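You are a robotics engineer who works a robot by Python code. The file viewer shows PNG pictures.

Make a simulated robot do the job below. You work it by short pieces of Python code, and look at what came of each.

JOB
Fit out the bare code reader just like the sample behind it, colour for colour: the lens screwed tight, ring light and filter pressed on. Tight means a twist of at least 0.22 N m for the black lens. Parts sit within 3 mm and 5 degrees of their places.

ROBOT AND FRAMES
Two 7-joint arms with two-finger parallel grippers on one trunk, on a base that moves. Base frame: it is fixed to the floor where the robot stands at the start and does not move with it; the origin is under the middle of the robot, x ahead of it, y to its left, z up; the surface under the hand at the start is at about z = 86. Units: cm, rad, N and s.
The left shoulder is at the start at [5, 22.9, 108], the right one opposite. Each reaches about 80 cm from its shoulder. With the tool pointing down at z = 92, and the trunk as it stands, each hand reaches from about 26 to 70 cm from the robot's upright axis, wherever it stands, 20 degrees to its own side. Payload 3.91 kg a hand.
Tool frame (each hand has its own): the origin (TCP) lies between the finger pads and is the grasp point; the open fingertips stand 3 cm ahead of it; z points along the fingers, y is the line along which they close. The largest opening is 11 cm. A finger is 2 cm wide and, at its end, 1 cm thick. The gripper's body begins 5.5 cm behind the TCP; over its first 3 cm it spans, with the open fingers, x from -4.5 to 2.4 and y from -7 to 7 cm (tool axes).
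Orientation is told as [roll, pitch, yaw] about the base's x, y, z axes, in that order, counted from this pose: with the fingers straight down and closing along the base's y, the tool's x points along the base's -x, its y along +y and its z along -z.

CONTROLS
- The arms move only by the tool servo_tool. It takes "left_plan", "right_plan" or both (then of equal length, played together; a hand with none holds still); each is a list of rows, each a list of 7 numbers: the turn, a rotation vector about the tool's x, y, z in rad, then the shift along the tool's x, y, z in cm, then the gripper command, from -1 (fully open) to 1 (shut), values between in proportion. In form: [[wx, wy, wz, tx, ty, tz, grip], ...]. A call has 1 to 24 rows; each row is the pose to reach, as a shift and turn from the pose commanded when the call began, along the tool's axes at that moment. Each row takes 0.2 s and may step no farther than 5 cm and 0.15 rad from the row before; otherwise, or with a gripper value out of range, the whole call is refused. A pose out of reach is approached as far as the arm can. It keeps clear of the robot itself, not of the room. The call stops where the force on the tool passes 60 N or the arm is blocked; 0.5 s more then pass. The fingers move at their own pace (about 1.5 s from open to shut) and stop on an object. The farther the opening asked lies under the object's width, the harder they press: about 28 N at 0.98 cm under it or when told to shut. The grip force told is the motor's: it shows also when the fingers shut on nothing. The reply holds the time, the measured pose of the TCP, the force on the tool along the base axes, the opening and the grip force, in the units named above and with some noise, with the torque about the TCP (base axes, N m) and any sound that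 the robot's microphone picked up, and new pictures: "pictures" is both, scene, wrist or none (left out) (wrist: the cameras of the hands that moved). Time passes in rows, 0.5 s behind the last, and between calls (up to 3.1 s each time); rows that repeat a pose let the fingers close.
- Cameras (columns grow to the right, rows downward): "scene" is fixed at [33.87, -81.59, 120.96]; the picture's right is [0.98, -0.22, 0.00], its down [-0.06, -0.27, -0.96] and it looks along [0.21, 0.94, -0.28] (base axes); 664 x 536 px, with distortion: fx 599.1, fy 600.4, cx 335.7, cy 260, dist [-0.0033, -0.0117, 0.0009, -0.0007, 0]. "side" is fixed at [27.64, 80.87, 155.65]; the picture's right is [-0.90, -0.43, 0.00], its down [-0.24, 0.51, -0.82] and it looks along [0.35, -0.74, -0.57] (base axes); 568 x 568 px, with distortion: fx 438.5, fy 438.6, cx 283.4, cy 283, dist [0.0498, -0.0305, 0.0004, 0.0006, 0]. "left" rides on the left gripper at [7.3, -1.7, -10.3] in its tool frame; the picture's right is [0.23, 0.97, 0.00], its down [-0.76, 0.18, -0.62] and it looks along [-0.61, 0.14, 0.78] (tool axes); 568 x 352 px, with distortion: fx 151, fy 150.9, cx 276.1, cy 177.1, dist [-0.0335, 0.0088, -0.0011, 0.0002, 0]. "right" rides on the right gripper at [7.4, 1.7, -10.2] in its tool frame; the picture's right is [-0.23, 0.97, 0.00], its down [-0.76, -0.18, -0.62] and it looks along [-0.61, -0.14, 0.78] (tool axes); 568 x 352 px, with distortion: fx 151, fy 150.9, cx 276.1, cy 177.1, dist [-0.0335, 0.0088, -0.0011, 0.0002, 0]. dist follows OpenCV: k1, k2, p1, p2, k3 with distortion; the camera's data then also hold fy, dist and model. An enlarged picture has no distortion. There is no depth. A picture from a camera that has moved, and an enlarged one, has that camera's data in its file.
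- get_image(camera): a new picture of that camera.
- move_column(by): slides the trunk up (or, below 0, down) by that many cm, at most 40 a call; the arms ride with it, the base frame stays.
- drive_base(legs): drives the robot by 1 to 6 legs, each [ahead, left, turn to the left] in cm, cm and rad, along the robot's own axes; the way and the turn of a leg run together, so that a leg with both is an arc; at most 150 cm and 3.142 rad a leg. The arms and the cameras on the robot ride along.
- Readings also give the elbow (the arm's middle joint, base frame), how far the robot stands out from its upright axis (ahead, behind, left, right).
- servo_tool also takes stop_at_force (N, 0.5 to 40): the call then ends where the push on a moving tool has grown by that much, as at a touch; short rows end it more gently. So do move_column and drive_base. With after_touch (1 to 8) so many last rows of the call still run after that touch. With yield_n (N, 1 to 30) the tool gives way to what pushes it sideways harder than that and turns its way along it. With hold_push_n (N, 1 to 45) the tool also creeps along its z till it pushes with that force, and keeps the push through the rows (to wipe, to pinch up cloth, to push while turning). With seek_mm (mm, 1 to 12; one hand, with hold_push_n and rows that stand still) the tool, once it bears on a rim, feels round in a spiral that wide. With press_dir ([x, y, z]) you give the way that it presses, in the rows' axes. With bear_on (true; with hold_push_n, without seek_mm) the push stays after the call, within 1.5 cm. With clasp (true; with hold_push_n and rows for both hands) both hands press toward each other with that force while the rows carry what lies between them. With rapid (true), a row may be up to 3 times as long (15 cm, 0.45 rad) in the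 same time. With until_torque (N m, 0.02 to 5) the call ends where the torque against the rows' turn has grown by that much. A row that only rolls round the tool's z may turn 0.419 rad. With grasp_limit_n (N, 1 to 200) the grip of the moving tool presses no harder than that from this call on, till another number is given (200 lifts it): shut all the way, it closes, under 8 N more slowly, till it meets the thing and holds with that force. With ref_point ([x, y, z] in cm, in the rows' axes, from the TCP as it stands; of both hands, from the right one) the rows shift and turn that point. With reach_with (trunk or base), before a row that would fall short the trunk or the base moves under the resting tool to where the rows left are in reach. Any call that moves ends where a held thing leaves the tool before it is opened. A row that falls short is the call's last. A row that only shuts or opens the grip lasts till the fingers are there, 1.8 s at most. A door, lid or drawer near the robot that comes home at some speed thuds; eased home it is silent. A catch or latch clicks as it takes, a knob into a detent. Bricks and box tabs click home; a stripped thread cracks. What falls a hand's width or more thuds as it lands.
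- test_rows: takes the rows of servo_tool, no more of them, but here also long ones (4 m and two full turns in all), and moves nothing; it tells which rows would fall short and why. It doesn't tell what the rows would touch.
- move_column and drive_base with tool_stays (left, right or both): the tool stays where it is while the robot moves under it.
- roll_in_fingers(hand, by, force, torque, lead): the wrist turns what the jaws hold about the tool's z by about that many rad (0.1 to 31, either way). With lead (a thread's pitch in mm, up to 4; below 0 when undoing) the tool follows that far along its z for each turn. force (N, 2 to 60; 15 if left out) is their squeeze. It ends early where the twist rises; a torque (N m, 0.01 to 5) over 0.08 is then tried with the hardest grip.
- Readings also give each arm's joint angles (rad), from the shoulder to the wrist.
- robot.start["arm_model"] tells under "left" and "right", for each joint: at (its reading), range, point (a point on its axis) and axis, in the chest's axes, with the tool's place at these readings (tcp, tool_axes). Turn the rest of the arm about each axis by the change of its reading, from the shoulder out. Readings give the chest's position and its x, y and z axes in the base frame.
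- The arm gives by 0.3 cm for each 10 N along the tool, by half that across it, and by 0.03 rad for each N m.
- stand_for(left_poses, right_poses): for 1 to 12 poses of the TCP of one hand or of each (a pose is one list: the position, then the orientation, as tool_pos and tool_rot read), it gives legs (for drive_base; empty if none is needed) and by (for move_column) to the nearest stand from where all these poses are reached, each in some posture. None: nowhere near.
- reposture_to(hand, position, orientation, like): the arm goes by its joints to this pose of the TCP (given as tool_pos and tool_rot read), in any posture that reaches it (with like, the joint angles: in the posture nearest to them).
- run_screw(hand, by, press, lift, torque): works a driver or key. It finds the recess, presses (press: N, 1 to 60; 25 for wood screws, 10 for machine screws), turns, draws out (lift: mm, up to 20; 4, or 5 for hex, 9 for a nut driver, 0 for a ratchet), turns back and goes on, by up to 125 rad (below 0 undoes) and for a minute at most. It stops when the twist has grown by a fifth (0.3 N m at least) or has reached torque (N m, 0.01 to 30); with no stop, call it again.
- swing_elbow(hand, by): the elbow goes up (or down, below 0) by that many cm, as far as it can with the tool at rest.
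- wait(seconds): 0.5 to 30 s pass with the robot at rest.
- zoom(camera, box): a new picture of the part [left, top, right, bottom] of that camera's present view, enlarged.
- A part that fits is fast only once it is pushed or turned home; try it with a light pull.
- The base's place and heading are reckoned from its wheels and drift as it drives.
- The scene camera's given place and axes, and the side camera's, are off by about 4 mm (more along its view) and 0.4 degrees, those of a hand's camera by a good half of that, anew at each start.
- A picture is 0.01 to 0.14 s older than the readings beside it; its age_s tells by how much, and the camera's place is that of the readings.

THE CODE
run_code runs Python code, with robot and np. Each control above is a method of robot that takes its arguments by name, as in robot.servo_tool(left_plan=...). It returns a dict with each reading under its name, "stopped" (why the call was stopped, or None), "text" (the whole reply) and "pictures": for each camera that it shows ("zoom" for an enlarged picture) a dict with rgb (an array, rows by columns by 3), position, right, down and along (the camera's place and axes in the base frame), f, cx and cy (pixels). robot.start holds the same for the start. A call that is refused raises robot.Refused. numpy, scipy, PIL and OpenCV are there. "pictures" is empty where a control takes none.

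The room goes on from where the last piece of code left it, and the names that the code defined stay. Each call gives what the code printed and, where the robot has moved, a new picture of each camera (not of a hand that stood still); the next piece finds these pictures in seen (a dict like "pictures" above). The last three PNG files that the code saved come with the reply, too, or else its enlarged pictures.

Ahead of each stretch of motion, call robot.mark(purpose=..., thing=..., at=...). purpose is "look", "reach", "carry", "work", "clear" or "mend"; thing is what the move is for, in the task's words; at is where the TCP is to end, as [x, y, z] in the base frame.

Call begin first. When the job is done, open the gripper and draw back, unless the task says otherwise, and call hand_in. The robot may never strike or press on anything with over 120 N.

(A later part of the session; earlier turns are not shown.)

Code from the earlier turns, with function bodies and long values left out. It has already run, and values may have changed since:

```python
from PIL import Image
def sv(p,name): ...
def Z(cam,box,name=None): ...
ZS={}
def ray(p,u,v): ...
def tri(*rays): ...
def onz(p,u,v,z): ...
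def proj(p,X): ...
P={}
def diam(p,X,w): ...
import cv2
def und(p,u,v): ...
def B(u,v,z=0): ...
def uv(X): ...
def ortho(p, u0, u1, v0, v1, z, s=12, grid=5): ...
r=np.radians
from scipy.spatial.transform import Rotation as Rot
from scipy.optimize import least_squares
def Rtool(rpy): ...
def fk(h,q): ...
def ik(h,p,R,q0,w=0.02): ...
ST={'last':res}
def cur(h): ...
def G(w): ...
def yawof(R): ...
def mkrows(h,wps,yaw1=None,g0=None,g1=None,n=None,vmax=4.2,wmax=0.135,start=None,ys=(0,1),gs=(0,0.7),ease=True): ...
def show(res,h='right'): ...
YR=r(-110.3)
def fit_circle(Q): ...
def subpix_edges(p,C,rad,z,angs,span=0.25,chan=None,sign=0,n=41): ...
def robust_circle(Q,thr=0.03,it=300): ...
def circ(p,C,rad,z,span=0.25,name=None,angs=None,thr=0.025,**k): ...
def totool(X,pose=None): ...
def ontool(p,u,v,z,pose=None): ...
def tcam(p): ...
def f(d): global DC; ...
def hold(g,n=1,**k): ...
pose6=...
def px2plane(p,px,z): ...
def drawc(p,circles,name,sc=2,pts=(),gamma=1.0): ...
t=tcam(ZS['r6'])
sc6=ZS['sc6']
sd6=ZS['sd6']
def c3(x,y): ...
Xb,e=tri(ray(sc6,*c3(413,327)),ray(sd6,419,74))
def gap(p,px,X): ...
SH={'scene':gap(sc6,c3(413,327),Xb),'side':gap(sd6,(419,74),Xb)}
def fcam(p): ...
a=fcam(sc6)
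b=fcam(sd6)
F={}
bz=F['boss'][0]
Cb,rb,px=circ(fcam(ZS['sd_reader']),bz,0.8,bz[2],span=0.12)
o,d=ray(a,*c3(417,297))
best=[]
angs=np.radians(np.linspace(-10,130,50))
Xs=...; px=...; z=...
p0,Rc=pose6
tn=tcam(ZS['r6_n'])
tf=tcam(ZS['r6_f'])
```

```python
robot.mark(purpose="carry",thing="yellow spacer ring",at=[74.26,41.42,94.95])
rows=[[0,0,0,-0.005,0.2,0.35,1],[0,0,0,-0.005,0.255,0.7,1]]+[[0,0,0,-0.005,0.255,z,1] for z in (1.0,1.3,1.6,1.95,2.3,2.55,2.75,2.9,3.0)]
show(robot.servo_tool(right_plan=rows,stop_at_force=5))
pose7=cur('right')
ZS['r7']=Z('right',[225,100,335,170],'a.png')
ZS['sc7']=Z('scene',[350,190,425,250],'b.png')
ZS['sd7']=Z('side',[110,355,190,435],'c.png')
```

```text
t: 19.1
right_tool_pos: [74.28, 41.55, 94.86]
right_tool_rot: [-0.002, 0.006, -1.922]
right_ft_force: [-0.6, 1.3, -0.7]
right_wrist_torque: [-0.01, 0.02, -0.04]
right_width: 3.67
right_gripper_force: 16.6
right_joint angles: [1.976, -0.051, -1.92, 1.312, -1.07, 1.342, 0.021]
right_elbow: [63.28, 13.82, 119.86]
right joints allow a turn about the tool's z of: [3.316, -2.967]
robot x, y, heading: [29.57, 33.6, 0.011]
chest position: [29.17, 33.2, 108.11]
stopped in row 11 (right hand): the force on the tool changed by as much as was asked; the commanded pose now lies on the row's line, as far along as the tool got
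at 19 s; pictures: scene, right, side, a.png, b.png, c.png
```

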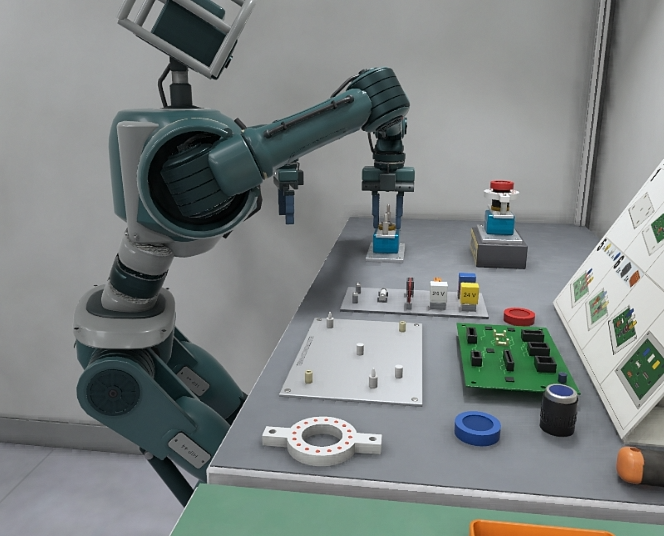

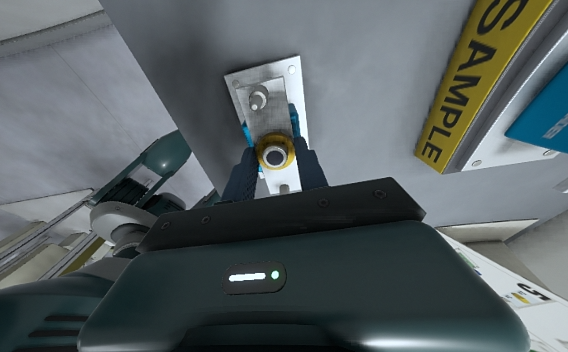

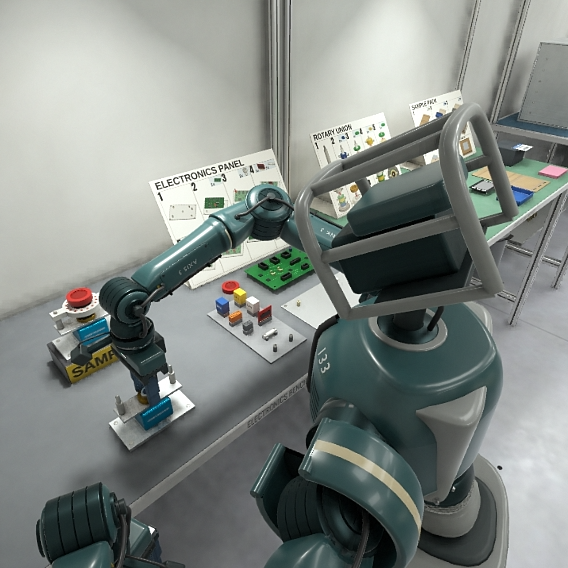

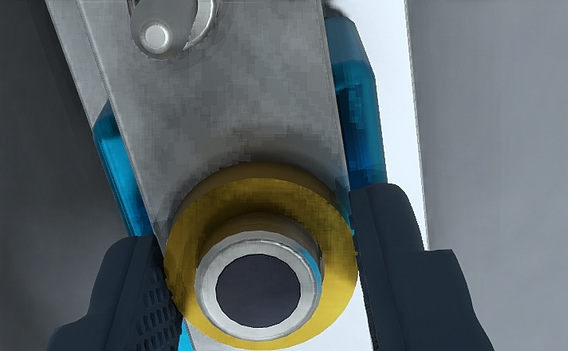

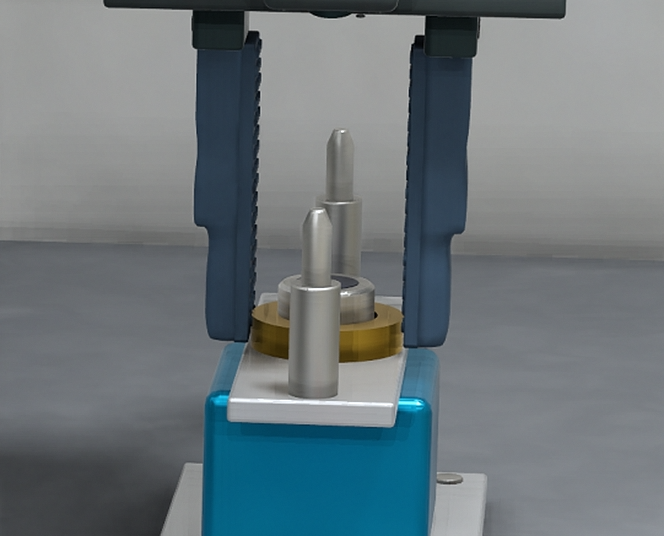

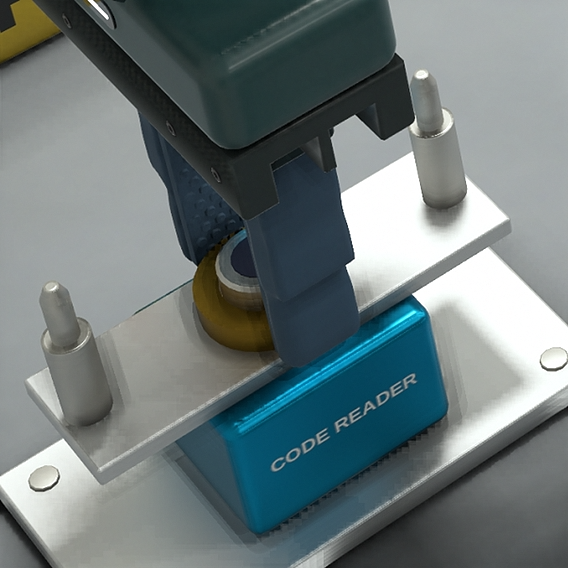

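```python
q=dict(ZS['r1_lens']);q['position']=q['position']+np.array([0.3,0,0.16])
print(onz(q,259,279,90.35))
robot.mark(purpose="clear",thing="yellow spacer ring",at=[74.28,41.55,99.9])
g=G(5.6)
show(robot.servo_tool(right_plan=[[0,0,0,0,0,0,g],[0,0,0,0,0,-1.2,g],[0,0,0,0,0,-3.4,g],[0,0,0,0,0,-5.0,g]]))
LENS=np.array([71.0,-30.8,90.35])
robot.mark(purpose="reach",thing="black lens",at=[71.0,-30.8,90.6])
rows=mkrows('right',[B(57,57,101.5),B(70,12,101),B(76.8,-2.5,98),[71.0,-30.8,94.4]],YR,g,vmax=4.7)
print(len(rows),robot.test_rows(right_plan=rows)['text'])
show(robot.servo_tool(right_plan=rows))
pose8=cur('right')
ZS['r8']=Z('right',[225,100,335,170],'a.png')
ZS['sc8']=Z('scene',[505,340,625,440],'b.png')
ZS['sc8r']=Z('scene',[350,190,425,250],'c.png')
```

```text
[ 70.833 -30.601  90.35 ]
t: 20.7
right_tool_pos: [74.46, 41.22, 100.06]
right_tool_rot: [0.001, 0.0, -1.923]
right_ft_force: [1.3, 0.0, -0.3]
right_wrist_torque: [0.02, 0.01, -0.01]
right_width: 5.56
right_gripper_force: 0.0
right_joint angles: [2.042, -0.049, -1.862, 1.257, -1.023, 1.449, -0.01]
right_elbow: [62.21, 14.11, 121.57]
right joints allow a turn about the tool's z of: [3.316, -2.967]
robot x, y, heading: [29.57, 33.6, 0.011]
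chest position: [29.18, 33.2, 108.11]
21 every row is in reach
t: 25.3
right_tool_pos: [70.66, -30.76, 94.07]
right_tool_rot: [0.001, -0.002, -1.923]
right_ft_force: [-0.1, -0.5, -0.1]
right_wrist_torque: [-0.01, -0.01, 0.01]
right_width: 5.56
right_gripper_force: 0.2
right_joint angles: [2.135, 1.333, -2.149, 1.04, -1.45, 1.613, -1.539]
right_elbow: [42.75, -19.3, 111.65]
right joints allow a turn about the tool's z of: [4.538, -1.396]
robot x, y, heading: [29.57, 33.6, 0.011]
chest position: [29.25, 33.06, 107.71]
at 25 s; pictures: scene, right, side, a.png, b.png, c.png
```

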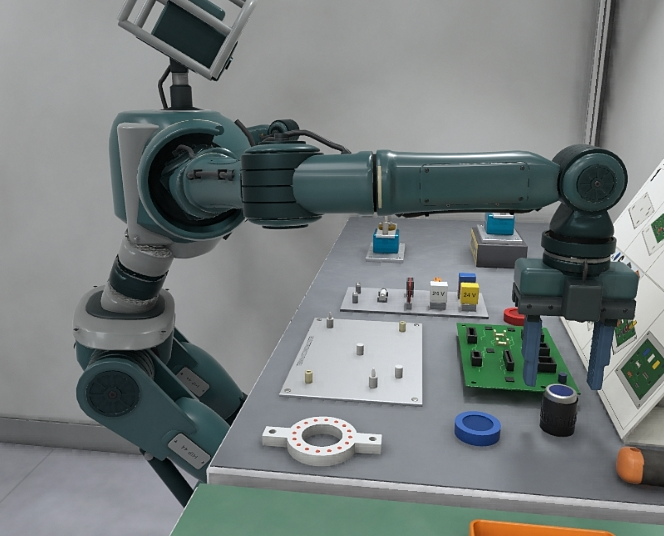

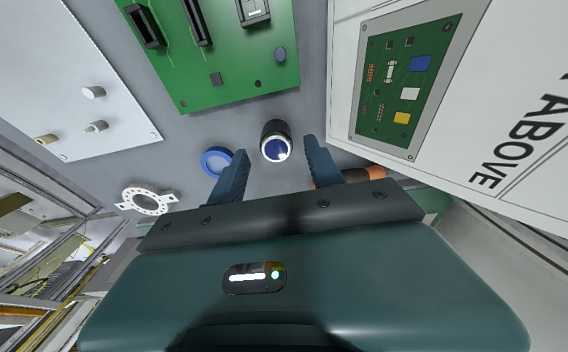

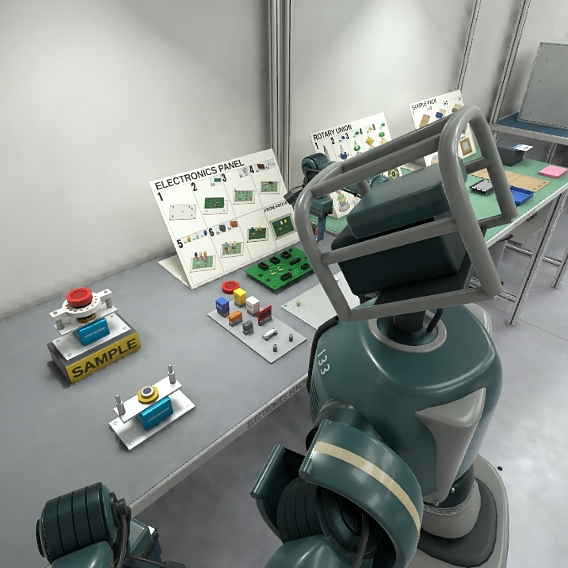

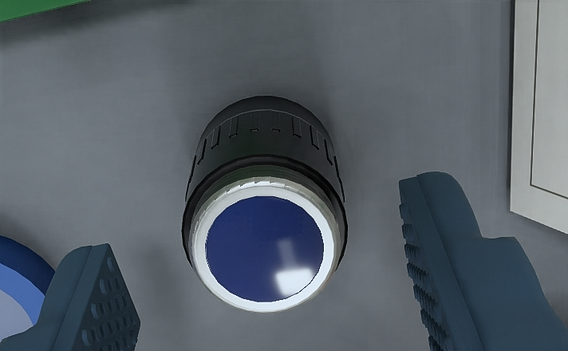

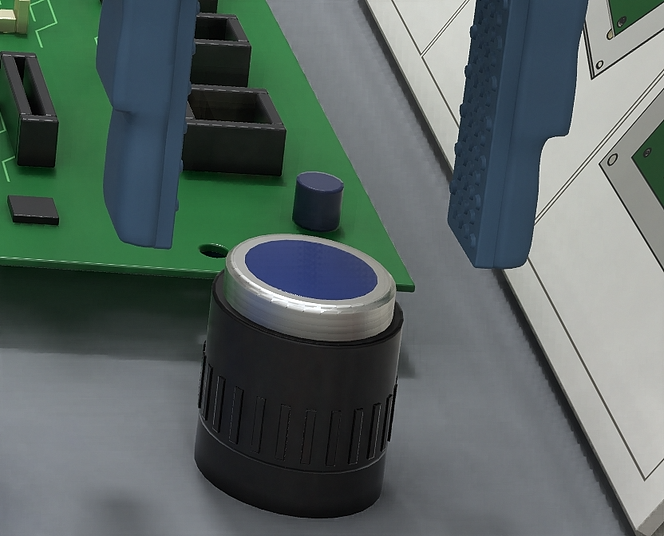

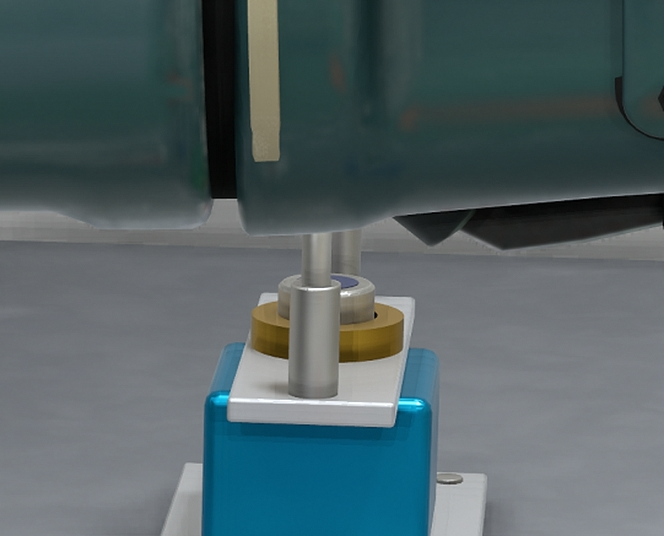

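```python
Cd,rd,px=circ(ZS['sc_lens'],P['lens'],1.25,90.22,span=0.15,name='c.png');print('disc by scene',Cd,rd,len(px))
t=tcam(ZS['r8'])
for z in (3.6,3.75,3.9):
    X=onz(t,265,249,z);C,rad,px=circ(t,X,1.25,z,span=0.15,name='a.png');print(z,C,rad,len(px))
for z in (7.95,8.07,8.2):
    C,rad,px=circ(t,[0,0],1.8,z,span=0.3,angs=np.radians(np.linspace(-55,65,40)),name='b.png')
    Q=px2plane(t,px,z);s=least_squares(lambda c:np.linalg.norm(Q[:,:2]-c,axis=1)-1.8,C);print('foot',z,C,rad,s.x,len(px))
```

```text
disc by scene [ 70.157 -30.773] 1.2508041138959316 33
3.6 [-0.234  0.006] 1.2380130220898535 90
3.75 [-0.313 -0.012] 1.2513931359480124 90
3.9 [-0.391 -0.031] 1.2647294424512965 90
foot 7.95 [-0.195  0.04 ] 1.7758364538996185 [-0.223  0.037] 38
foot 8.07 [-0.243  0.029] 1.7875292635723319 [-0.258  0.027] 38
foot 8.2 [-0.298  0.016] 1.80219304348166 [-0.295  0.016] 39
at 25 s; pictures: c.png, a.png, b.png
```

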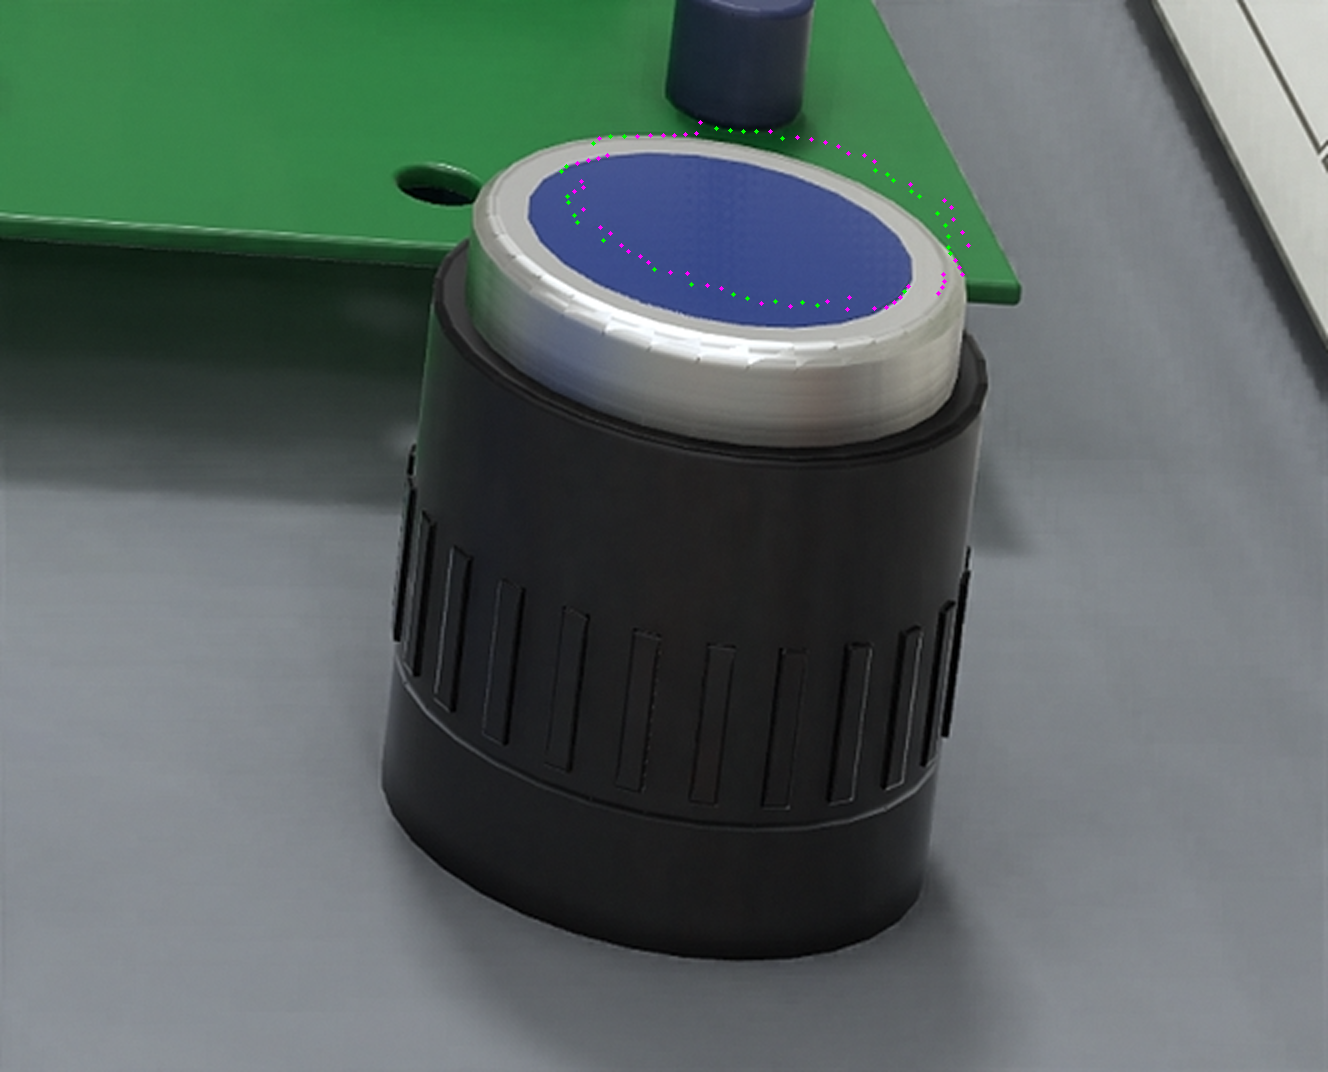

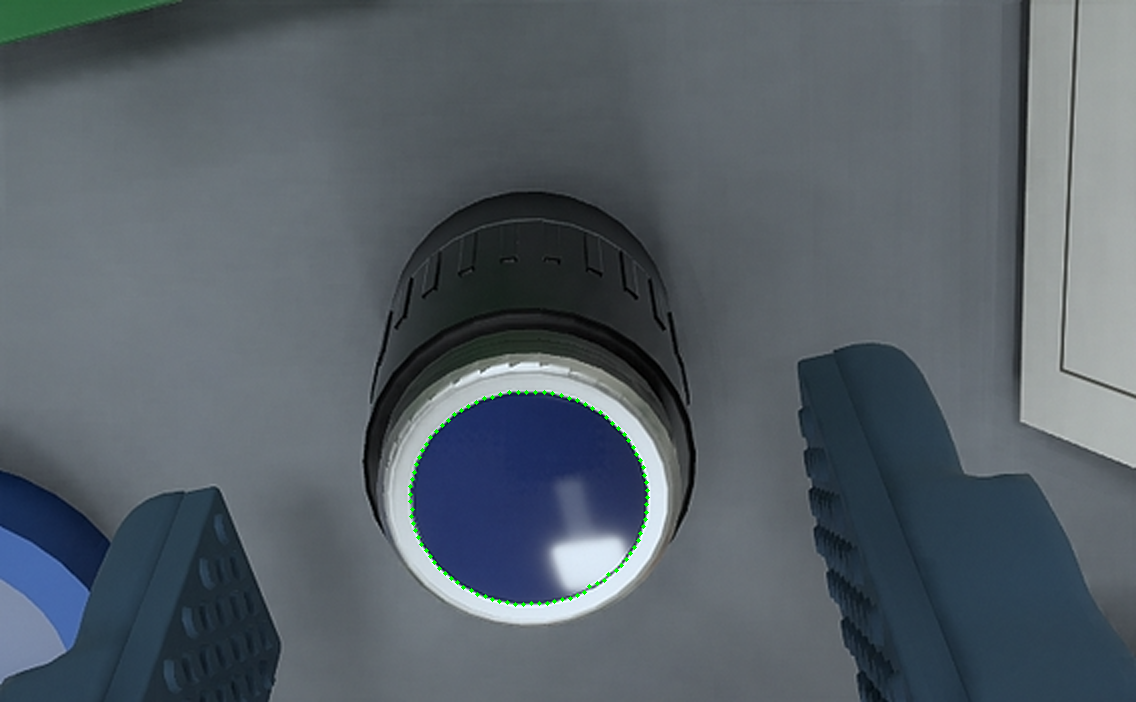

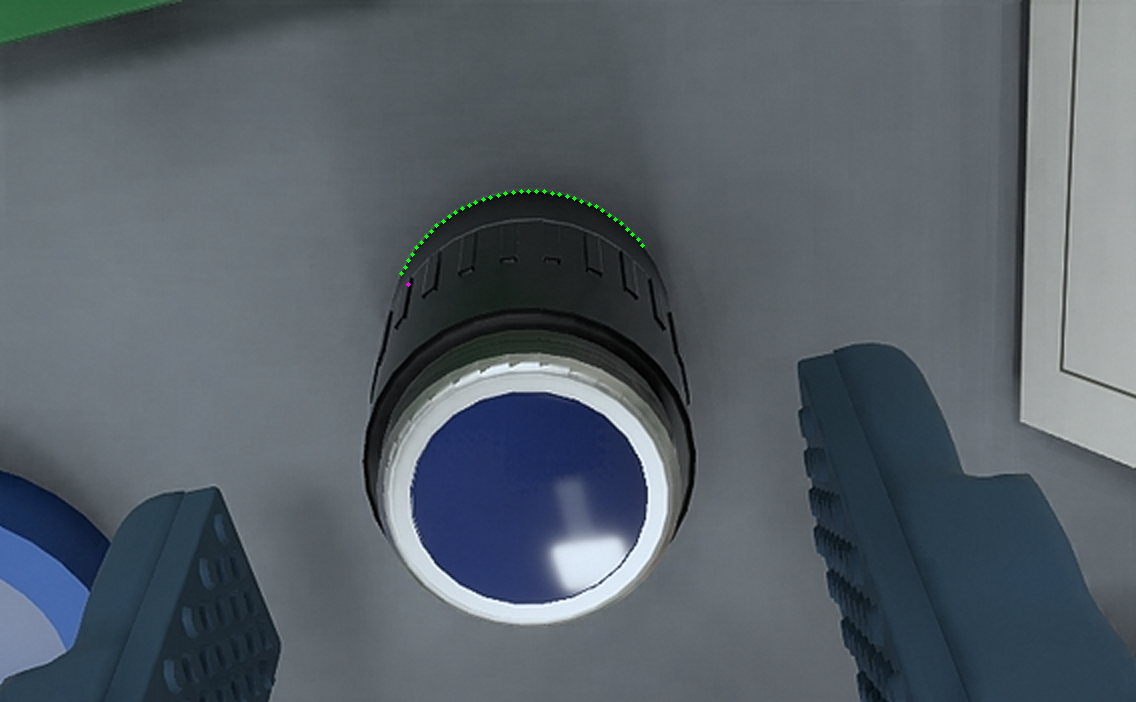

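```python
robot.mark(purpose="reach",thing="black lens",at=[70.6,-31.0,90.5])
rows=[[0,0,0,-0.15,0.0,0.5,G(5.4)],[0,0,0,-0.27,0.01,1.6,G(5.2)],[0,0,0,-0.27,0.01,2.8,G(5.0)],[0,0,0,-0.27,0.01,3.4,G(5.0)],[0,0,0,-0.27,0.01,3.55,G(5.0)]]
show(robot.servo_tool(right_plan=rows))
ZS['r9']=Z('right',[225,120,335,190])
t=tcam(ZS['r9'])
for z in (0.0,0.12,0.25):
    C,rad,px=circ(t,[0,0],1.245,z,span=0.2,name='a.png');print(z,C,rad,len(px))
for z in (4.45,4.55):
    C,rad,px=circ(t,[0,0],1.8,z,span=0.25,angs=np.radians(np.linspace(-55,55,40)),name='b.png')
    Q=px2plane(t,px,z);s=least_squares(lambda c:np.linalg.norm(Q[:,:2]-c,axis=1)-1.8,C);print('foot',z,C,rad,s.x,len(px))
ZS['sc9']=Z('scene',[505,340,625,440],'c.png')
```

```text
t: 26.5
right_tool_pos: [70.8, -31.04, 90.7]
right_tool_rot: [0.001, -0.002, -1.923]
right_ft_force: [0.2, 0.9, 0.0]
right_wrist_torque: [0.0, -0.03, -0.02]
right_width: 5.01
right_gripper_force: 0.0
right_joint angles: [2.049, 1.342, -2.157, 1.042, -1.422, 1.522, -1.545]
right_elbow: [43.01, -19.5, 110.8]
right joints allow a turn about the tool's z of: [4.538, -1.396]
robot x, y, heading: [29.57, 33.6, 0.011]
chest position: [29.26, 33.06, 107.71]
0.0 [ 0.173 -0.063] 1.2135410803358755 90
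0.12 [ 0.092 -0.083] 1.2276023870626582 90
0.25 [ 0.005 -0.105] 1.2428245651671657 90
foot 4.45 [ 0.13  -0.057] 1.7610775574430009 [ 0.086 -0.059] 39
foot 4.55 [ 0.084 -0.069] 1.7727236865292169 [ 0.052 -0.07 ] 39
at 27 s; pictures: scene, right, side, a.png, b.png, c.png
```

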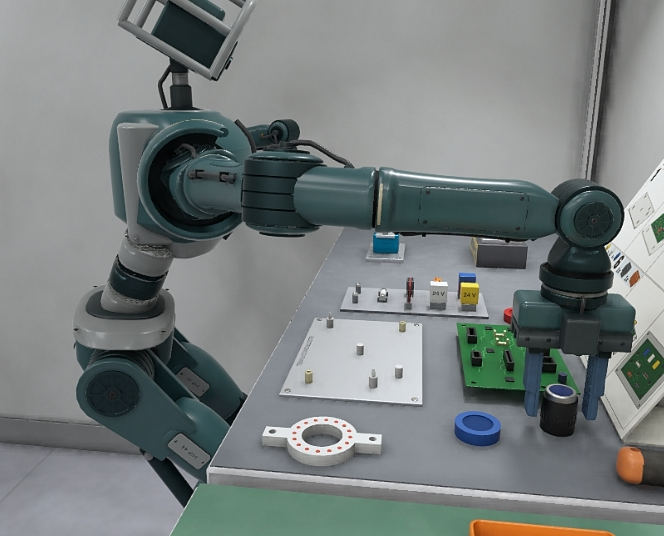

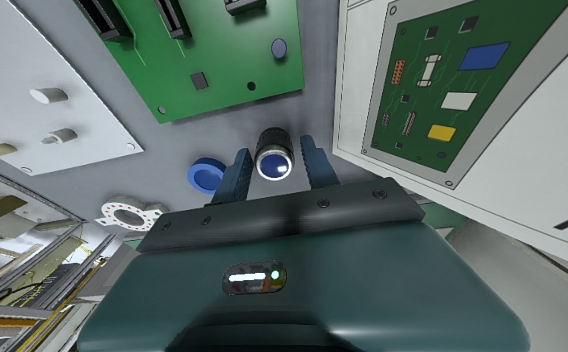

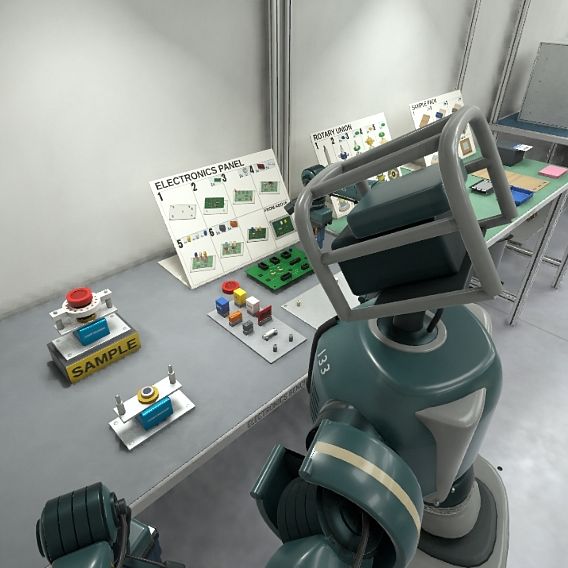

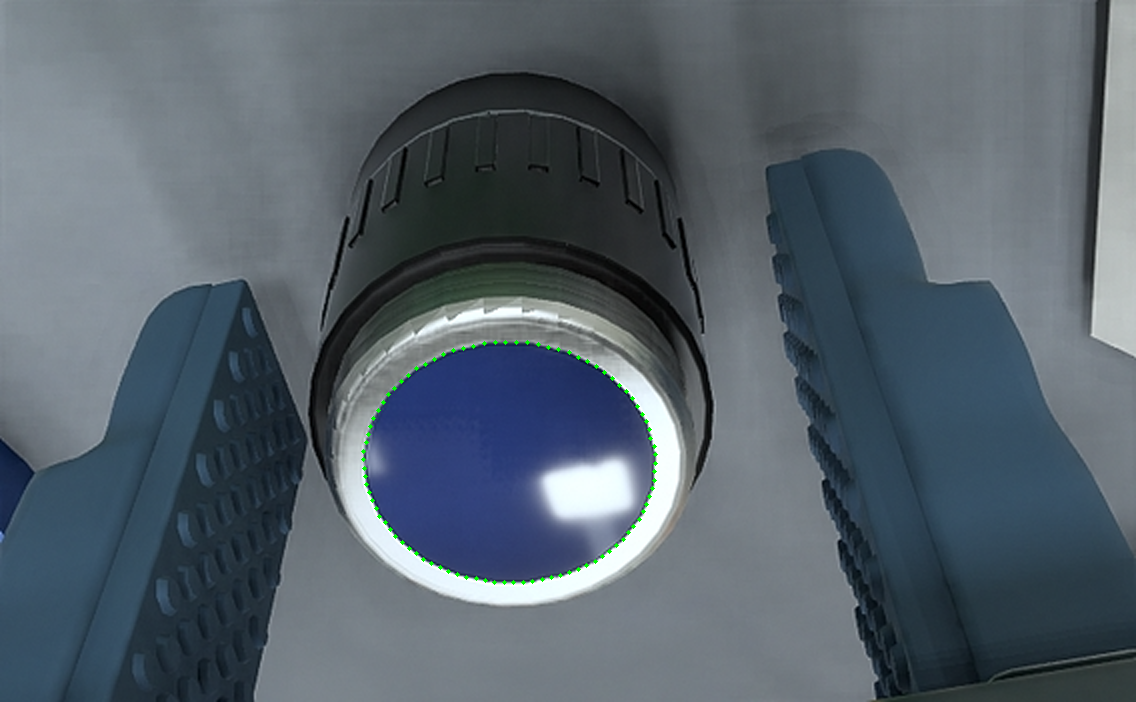

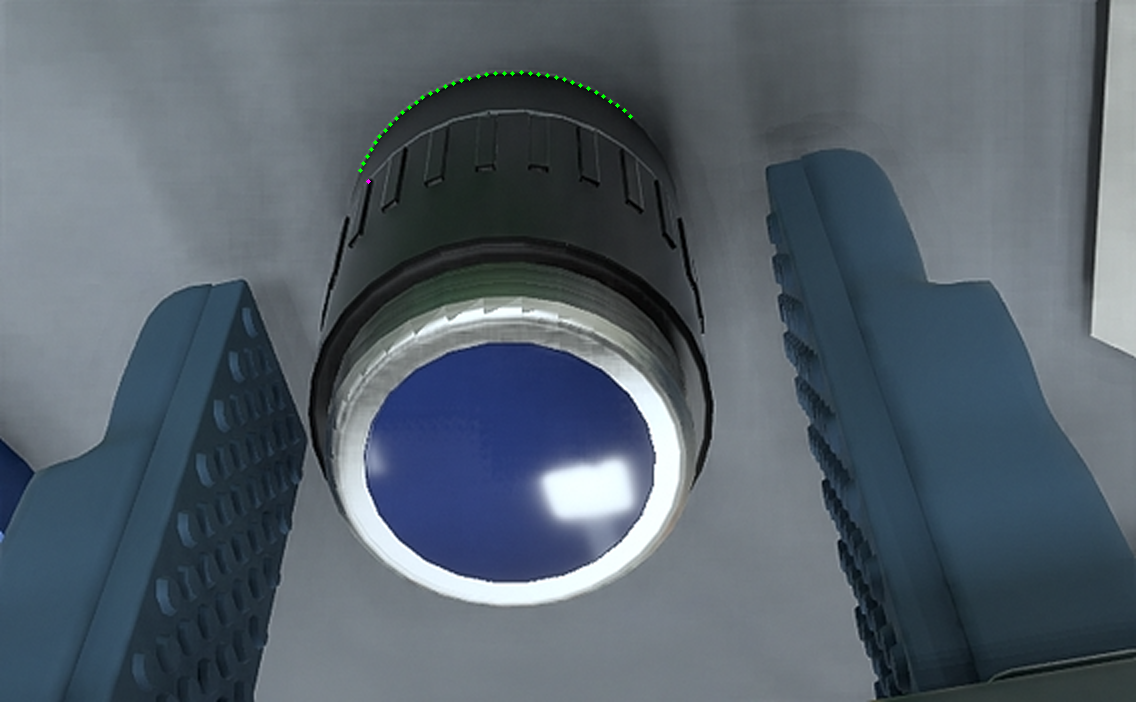

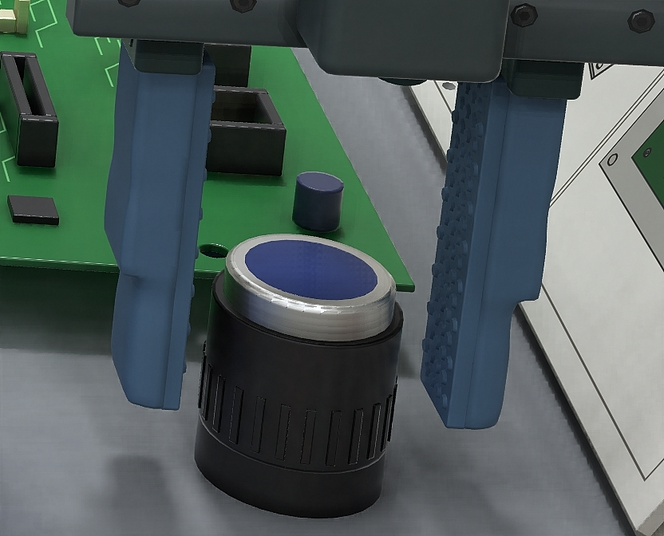

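```python
robot.mark(purpose="reach",thing="black lens",at=[70.72,-31.0,90.7])
show(robot.servo_tool(right_plan=[[0,0,0,0,-0.08,0,1.0]],grasp_limit_n=25))
w=ST['last']['right_width']
if 3.2<w<3.9 and ST['last']['right_gripper_force']>8:
    robot.mark(purpose="carry",thing="black lens",at=[74.28,41.5,98.0])
    YL=r(-20)
    rows=mkrows('right',[[70.3,-30.0,95.0],B(70,12,101),B(57,54,103.6),B(55.4,63.8,103),[74.28,41.5,99.2]],YL,1.0,vmax=4.7,ys=(0.1,0.9))
    print(len(rows),robot.test_rows(right_plan=rows)['text'])
    show(robot.servo_tool(right_plan=rows))
    pose10=cur('right')
    ZS['r10']=Z('right',[195,95,365,200],'a.png')
    ZS['sc10']=Z('scene',[350,180,425,240],'b.png')
    ZS['sd10']=Z('side',[110,345,190,425],'c.png')
```

```text
t: 27.5
right_tool_pos: [70.79, -31.05, 90.67]
right_tool_rot: [0.001, -0.002, -1.923]
right_ft_force: [0.0, 0.0, 0.1]
right_wrist_torque: [0.01, 0.0, 0.02]
right_width: 3.46
right_gripper_force: 24.5
right_joint angles: [2.049, 1.344, -2.155, 1.044, -1.424, 1.522, -1.545]
right_elbow: [43.01, -19.5, 110.8]
right joints allow a turn about the tool's z of: [4.538, -1.396]
robot x, y, heading: [29.57, 33.6, 0.011]
chest position: [29.25, 33.06, 107.71]
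23 every row is in reach
t: 32.6
right_tool_pos: [74.51, 41.6, 99.52]
right_tool_rot: [0.008, 0.005, -0.351]
right_ft_force: [-0.3, -0.2, -0.5]
right_wrist_torque: [0.03, 0.02, 0.01]
right_width: 3.46
right_gripper_force: 24.6
right_joint angles: [1.962, -0.035, -1.761, 1.253, -1.133, 1.503, -1.545]
right_elbow: [63.17, 13.41, 119.42]
right joints allow a turn about the tool's z of: [4.712, -1.396]
robot x, y, heading: [29.57, 33.6, 0.011]
chest position: [29.31, 33.04, 107.96]
at 33 s; pictures: scene, right, side, a.png, b.png, c.png
```

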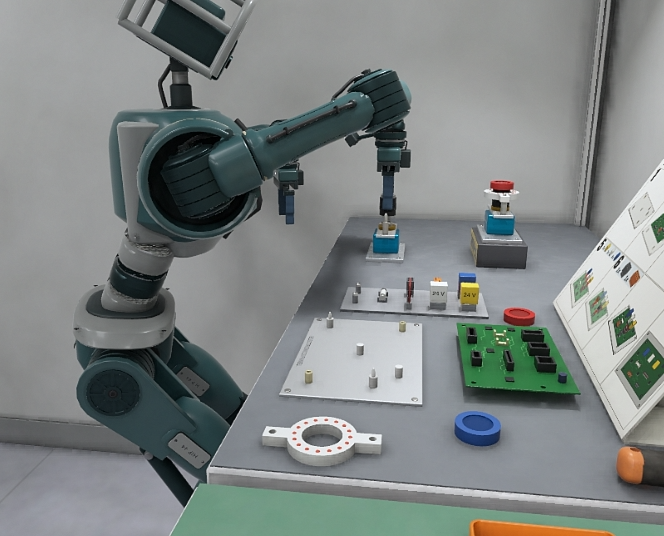

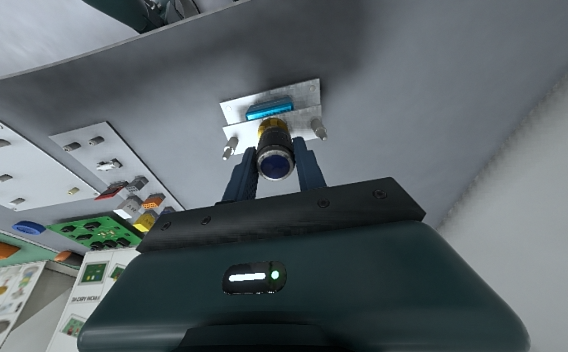

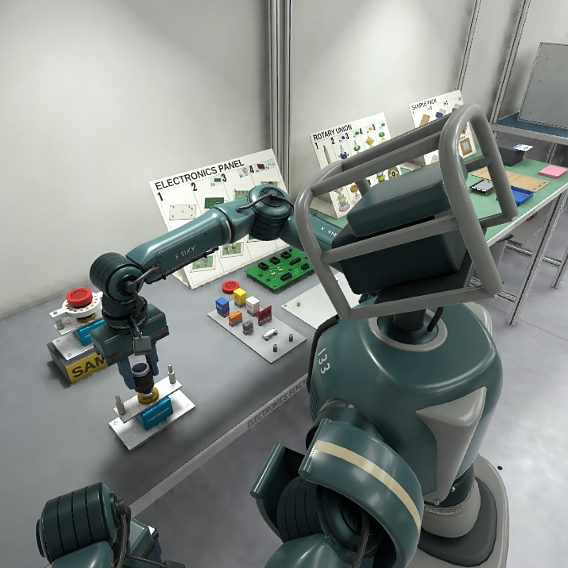

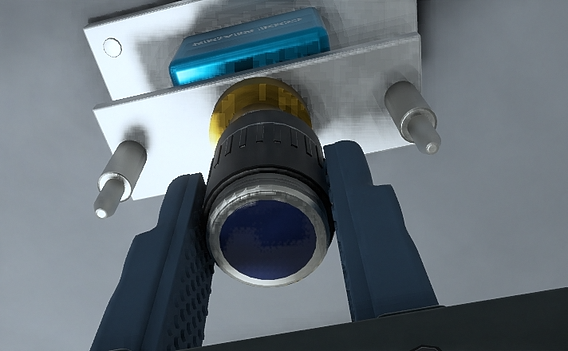

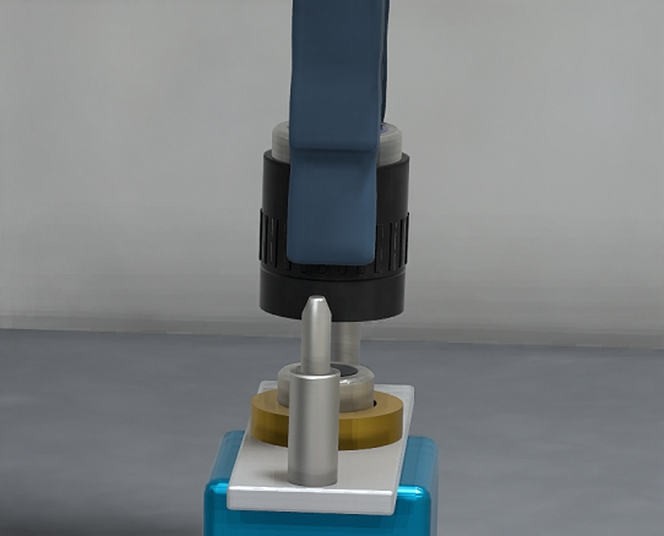

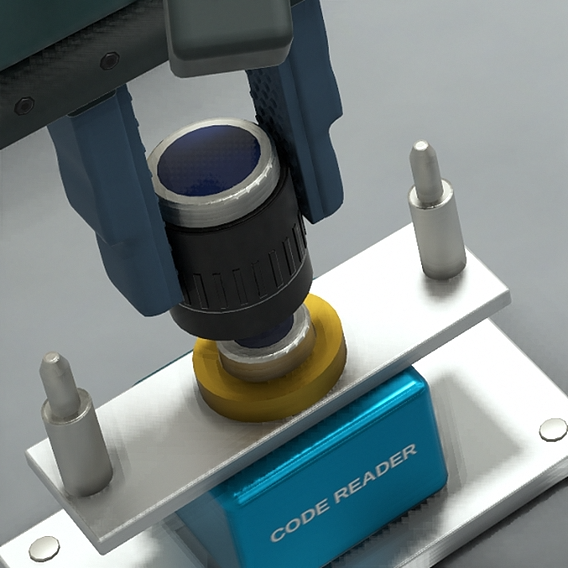

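```python
BF=np.r_[Cb,93.128]   # boss top in the fixed cameras' frame
BF[:2]=(Cb+(F['pin-'][0][:2]+F['pin+'][0][:2])/2+F['boss'][0][:2])/3
print('BF',BF)
a=fcam(ZS['sc10']);b=fcam(ZS['sd10']);t=tcam(ZS['r10'])
print('in tool: top',circ(t,[0,0],1.243,0.25,span=0.15)[:2])
C,rad,px=circ(t,[0,0],1.8,4.67,span=0.2,angs=np.radians(np.linspace(-50,50,40)));Q=px2plane(t,px,4.67)
print('foot',least_squares(lambda c:np.linalg.norm(Q[:,:2]-c,axis=1)-1.8,C).x,len(px))
def fit3(obs,X0,rad):
    def f(X):
        out=[]
        for p,px in obs:
            Q=px2plane(p,px,X[2]);dirn=Q[:,:2]-X[:2];n=np.linalg.norm(dirn,axis=1)
            ang=np.linspace(0,2*np.pi,720);E=proj(p,np.c_[X[0]+rad*np.cos(ang),X[1]+rad*np.sin(ang),np.full(720,X[2])])
            d=np.min(np.linalg.norm(px[:,None]-E[None],axis=2),axis=1)
            out+=list(d*np.sign(n-rad))
        return np.array(out)
    s=least_squares(f,X0,loss='soft_l1',f_scale=0.7,diff_step=1e-4);return s.x,np.std(s.fun)
zf=99.52-4.67-0.2
X0=np.array([73.68,41.65,zf])
Q1,px1=subpix_edges(b,X0,1.8,zf,np.radians(np.linspace(70,205,50)),0.3)
Q2,px2=subpix_edges(a,X0,1.8,zf,np.radians(np.r_[np.linspace(170,215,20),np.linspace(270,335,25)]),0.5)
Xfoot,e=fit3([(b,px1),(a,px2)],X0,1.8);print('foot',Xfoot,e,Xfoot-BF)
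zt=Xfoot[2]+4.42
C,rad,px=circ(b,onz(b,210,160,zt),1.243,zt,span=0.15);print('top',C,rad,len(px),C-BF[:2])
drawc(b,[(Xfoot,1.8),(np.r_[C,zt],1.243),(BF-[0,0,0.83],1.886),(BF-[0,0,0.15],1.19)],'a.png',gamma=0.7)
drawc(a,[(Xfoot,1.8),(np.r_[C,zt-0.7],1.8),(BF-[0,0,0.83],1.886),(BF-[0,0,0.15],1.19)],'b.png',gamma=0.7)
p0,Rc=pose10
for k,px in (('-',(101,213)),('+',(432,148))): print('pin',k,onz(t,*px,p0[2]-96.2))
Pm=(onz(t,101,213,p0[2]-96.2)+onz(t,432,148,p0[2]-96.2))/2
print('mid in base',p0+Rc@Pm,'foot in base',p0+Rc@[0,0,4.67])
```

```text
BF [73.457 41.547 93.128]
in tool: top (array([-0.072, -0.039]), np.float64(1.2576736391867969))
foot [-0.018 -0.017] 35
foot [73.643 41.749 94.668] 1.5363616934723658 [0.187 0.201 1.54 ]
top [73.71 41.68] 1.2295246519167704 90 [0.253 0.133]
pin - [ 0.16  -5.483  3.32 ]
pin + [0.012 4.922 3.32 ]
mid in base [74.326 41.397 96.198] foot in base [74.501 41.643 94.85 ]
at 33 s; pictures: a.png, b.png
```

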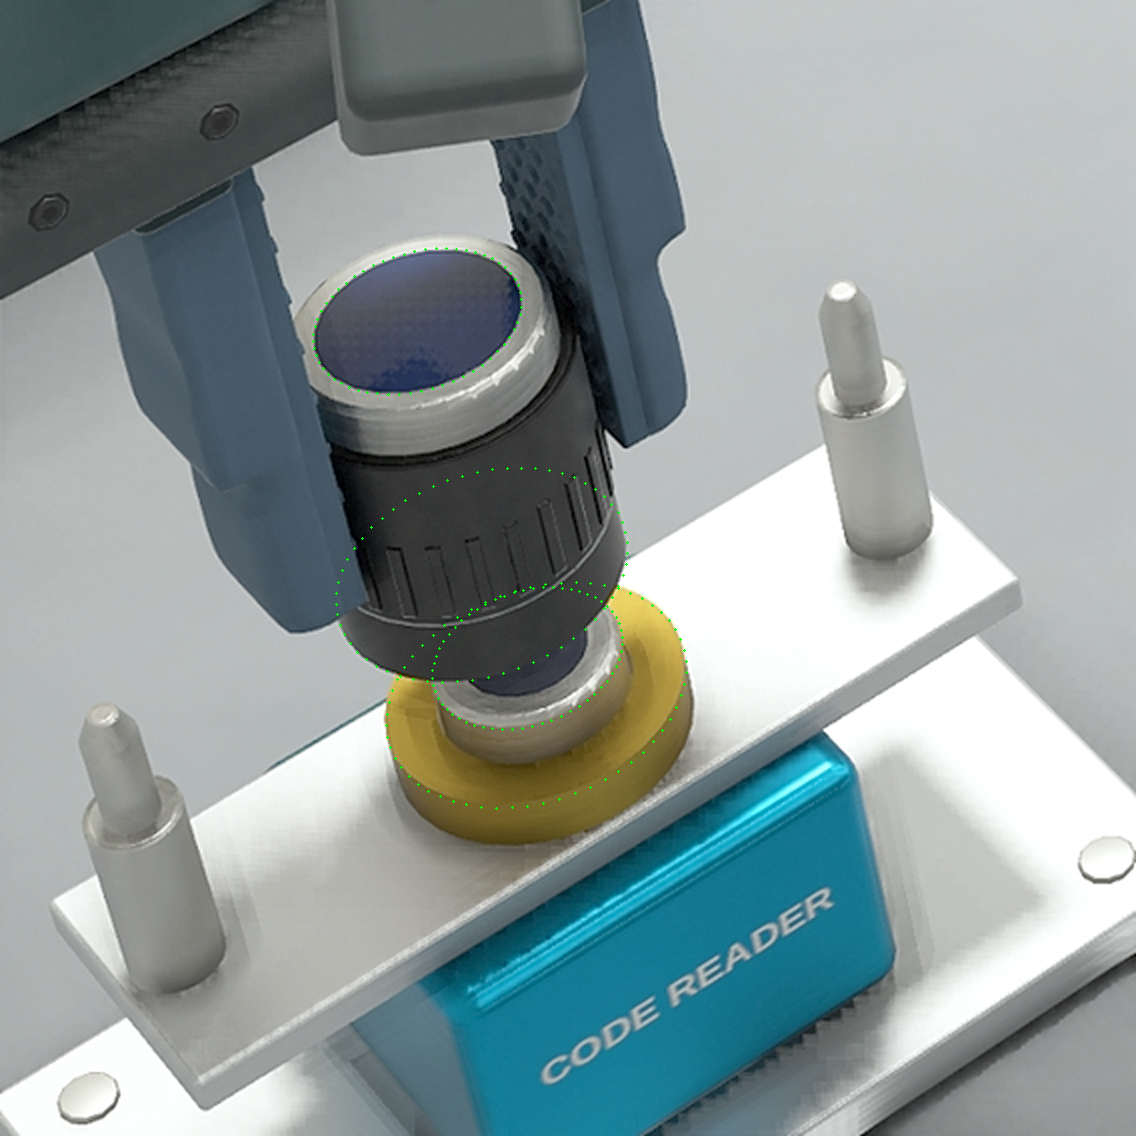

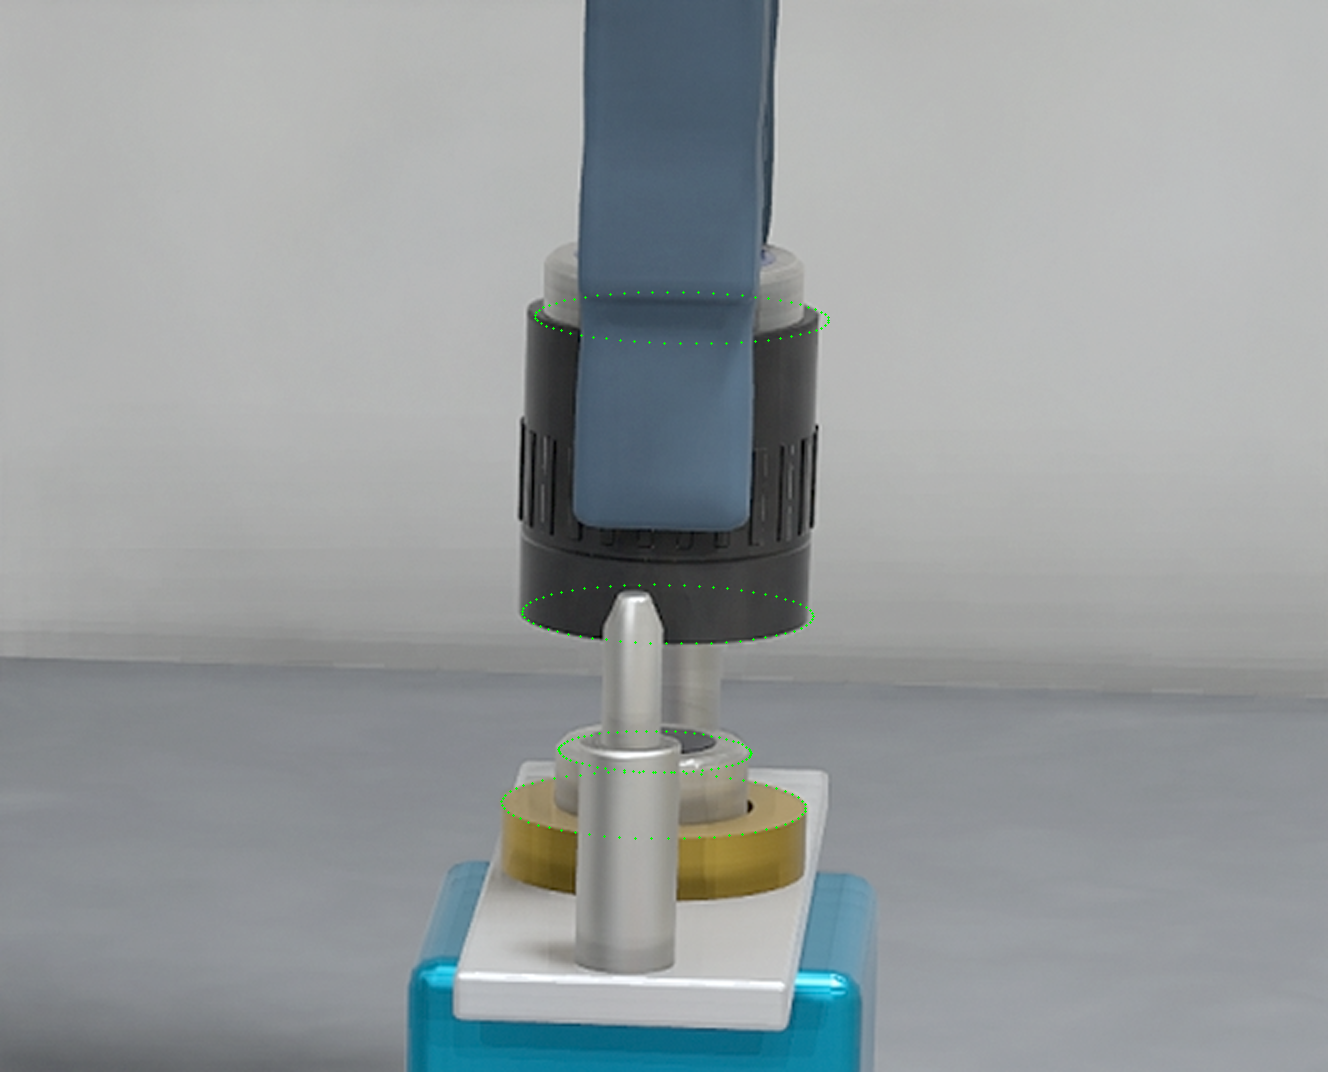

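```python
robot.mark(purpose="carry",thing="black lens",at=[74.31,41.42,97.8])
p0,Rc=pose10
wv=Rot.from_matrix(Rc.T@Rtool([0,0,-0.351])).as_rotvec()
rows=[]
for fr,dz in [(0.7,0.4),(1,0.8),(1,1.1),(1,1.35),(1,1.55),(1,1.75),(1,1.95),(1,2.15),(1,2.35),(1,2.5)]:
    rows.append([*(wv*fr),*(Rc.T@np.array([-0.18*fr,-0.22*fr,-dz])),1.0])
rows=[[float(x) for x in q] for q in rows]
show(robot.servo_tool(right_plan=rows,stop_at_force=4,ref_point=[0,0,4.67]))
pose11=cur('right')
ZS['r11']=Z('right',[195,95,365,200],'a.png')
ZS['sc11']=Z('scene',[350,180,425,240],'b.png')
ZS['sd11']=Z('side',[110,345,190,425],'c.png')
```

```text
t: 34.7
right_tool_pos: [74.3, 41.5, 97.55]
right_tool_rot: [0.002, -0.004, -0.351]
right_ft_force: [-0.8, 0.4, -0.4]
right_wrist_torque: [0.04, 0.01, -0.01]
right_width: 3.46
right_gripper_force: 24.7
right_joint angles: [1.951, -0.031, -1.801, 1.29, -1.141, 1.457, -1.527]
right_elbow: [63.13, 13.56, 118.82]
right joints allow a turn about the tool's z of: [4.887, -1.396]
robot x, y, heading: [29.56, 33.6, 0.011]
chest position: [29.29, 33.04, 107.96]
stopped in row 8 (right hand): the force on the tool changed by as much as was asked; the commanded pose now lies on the row's line, as far along as the tool got
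at 35 s; pictures: scene, right, side, a.png, b.png, c.png
```

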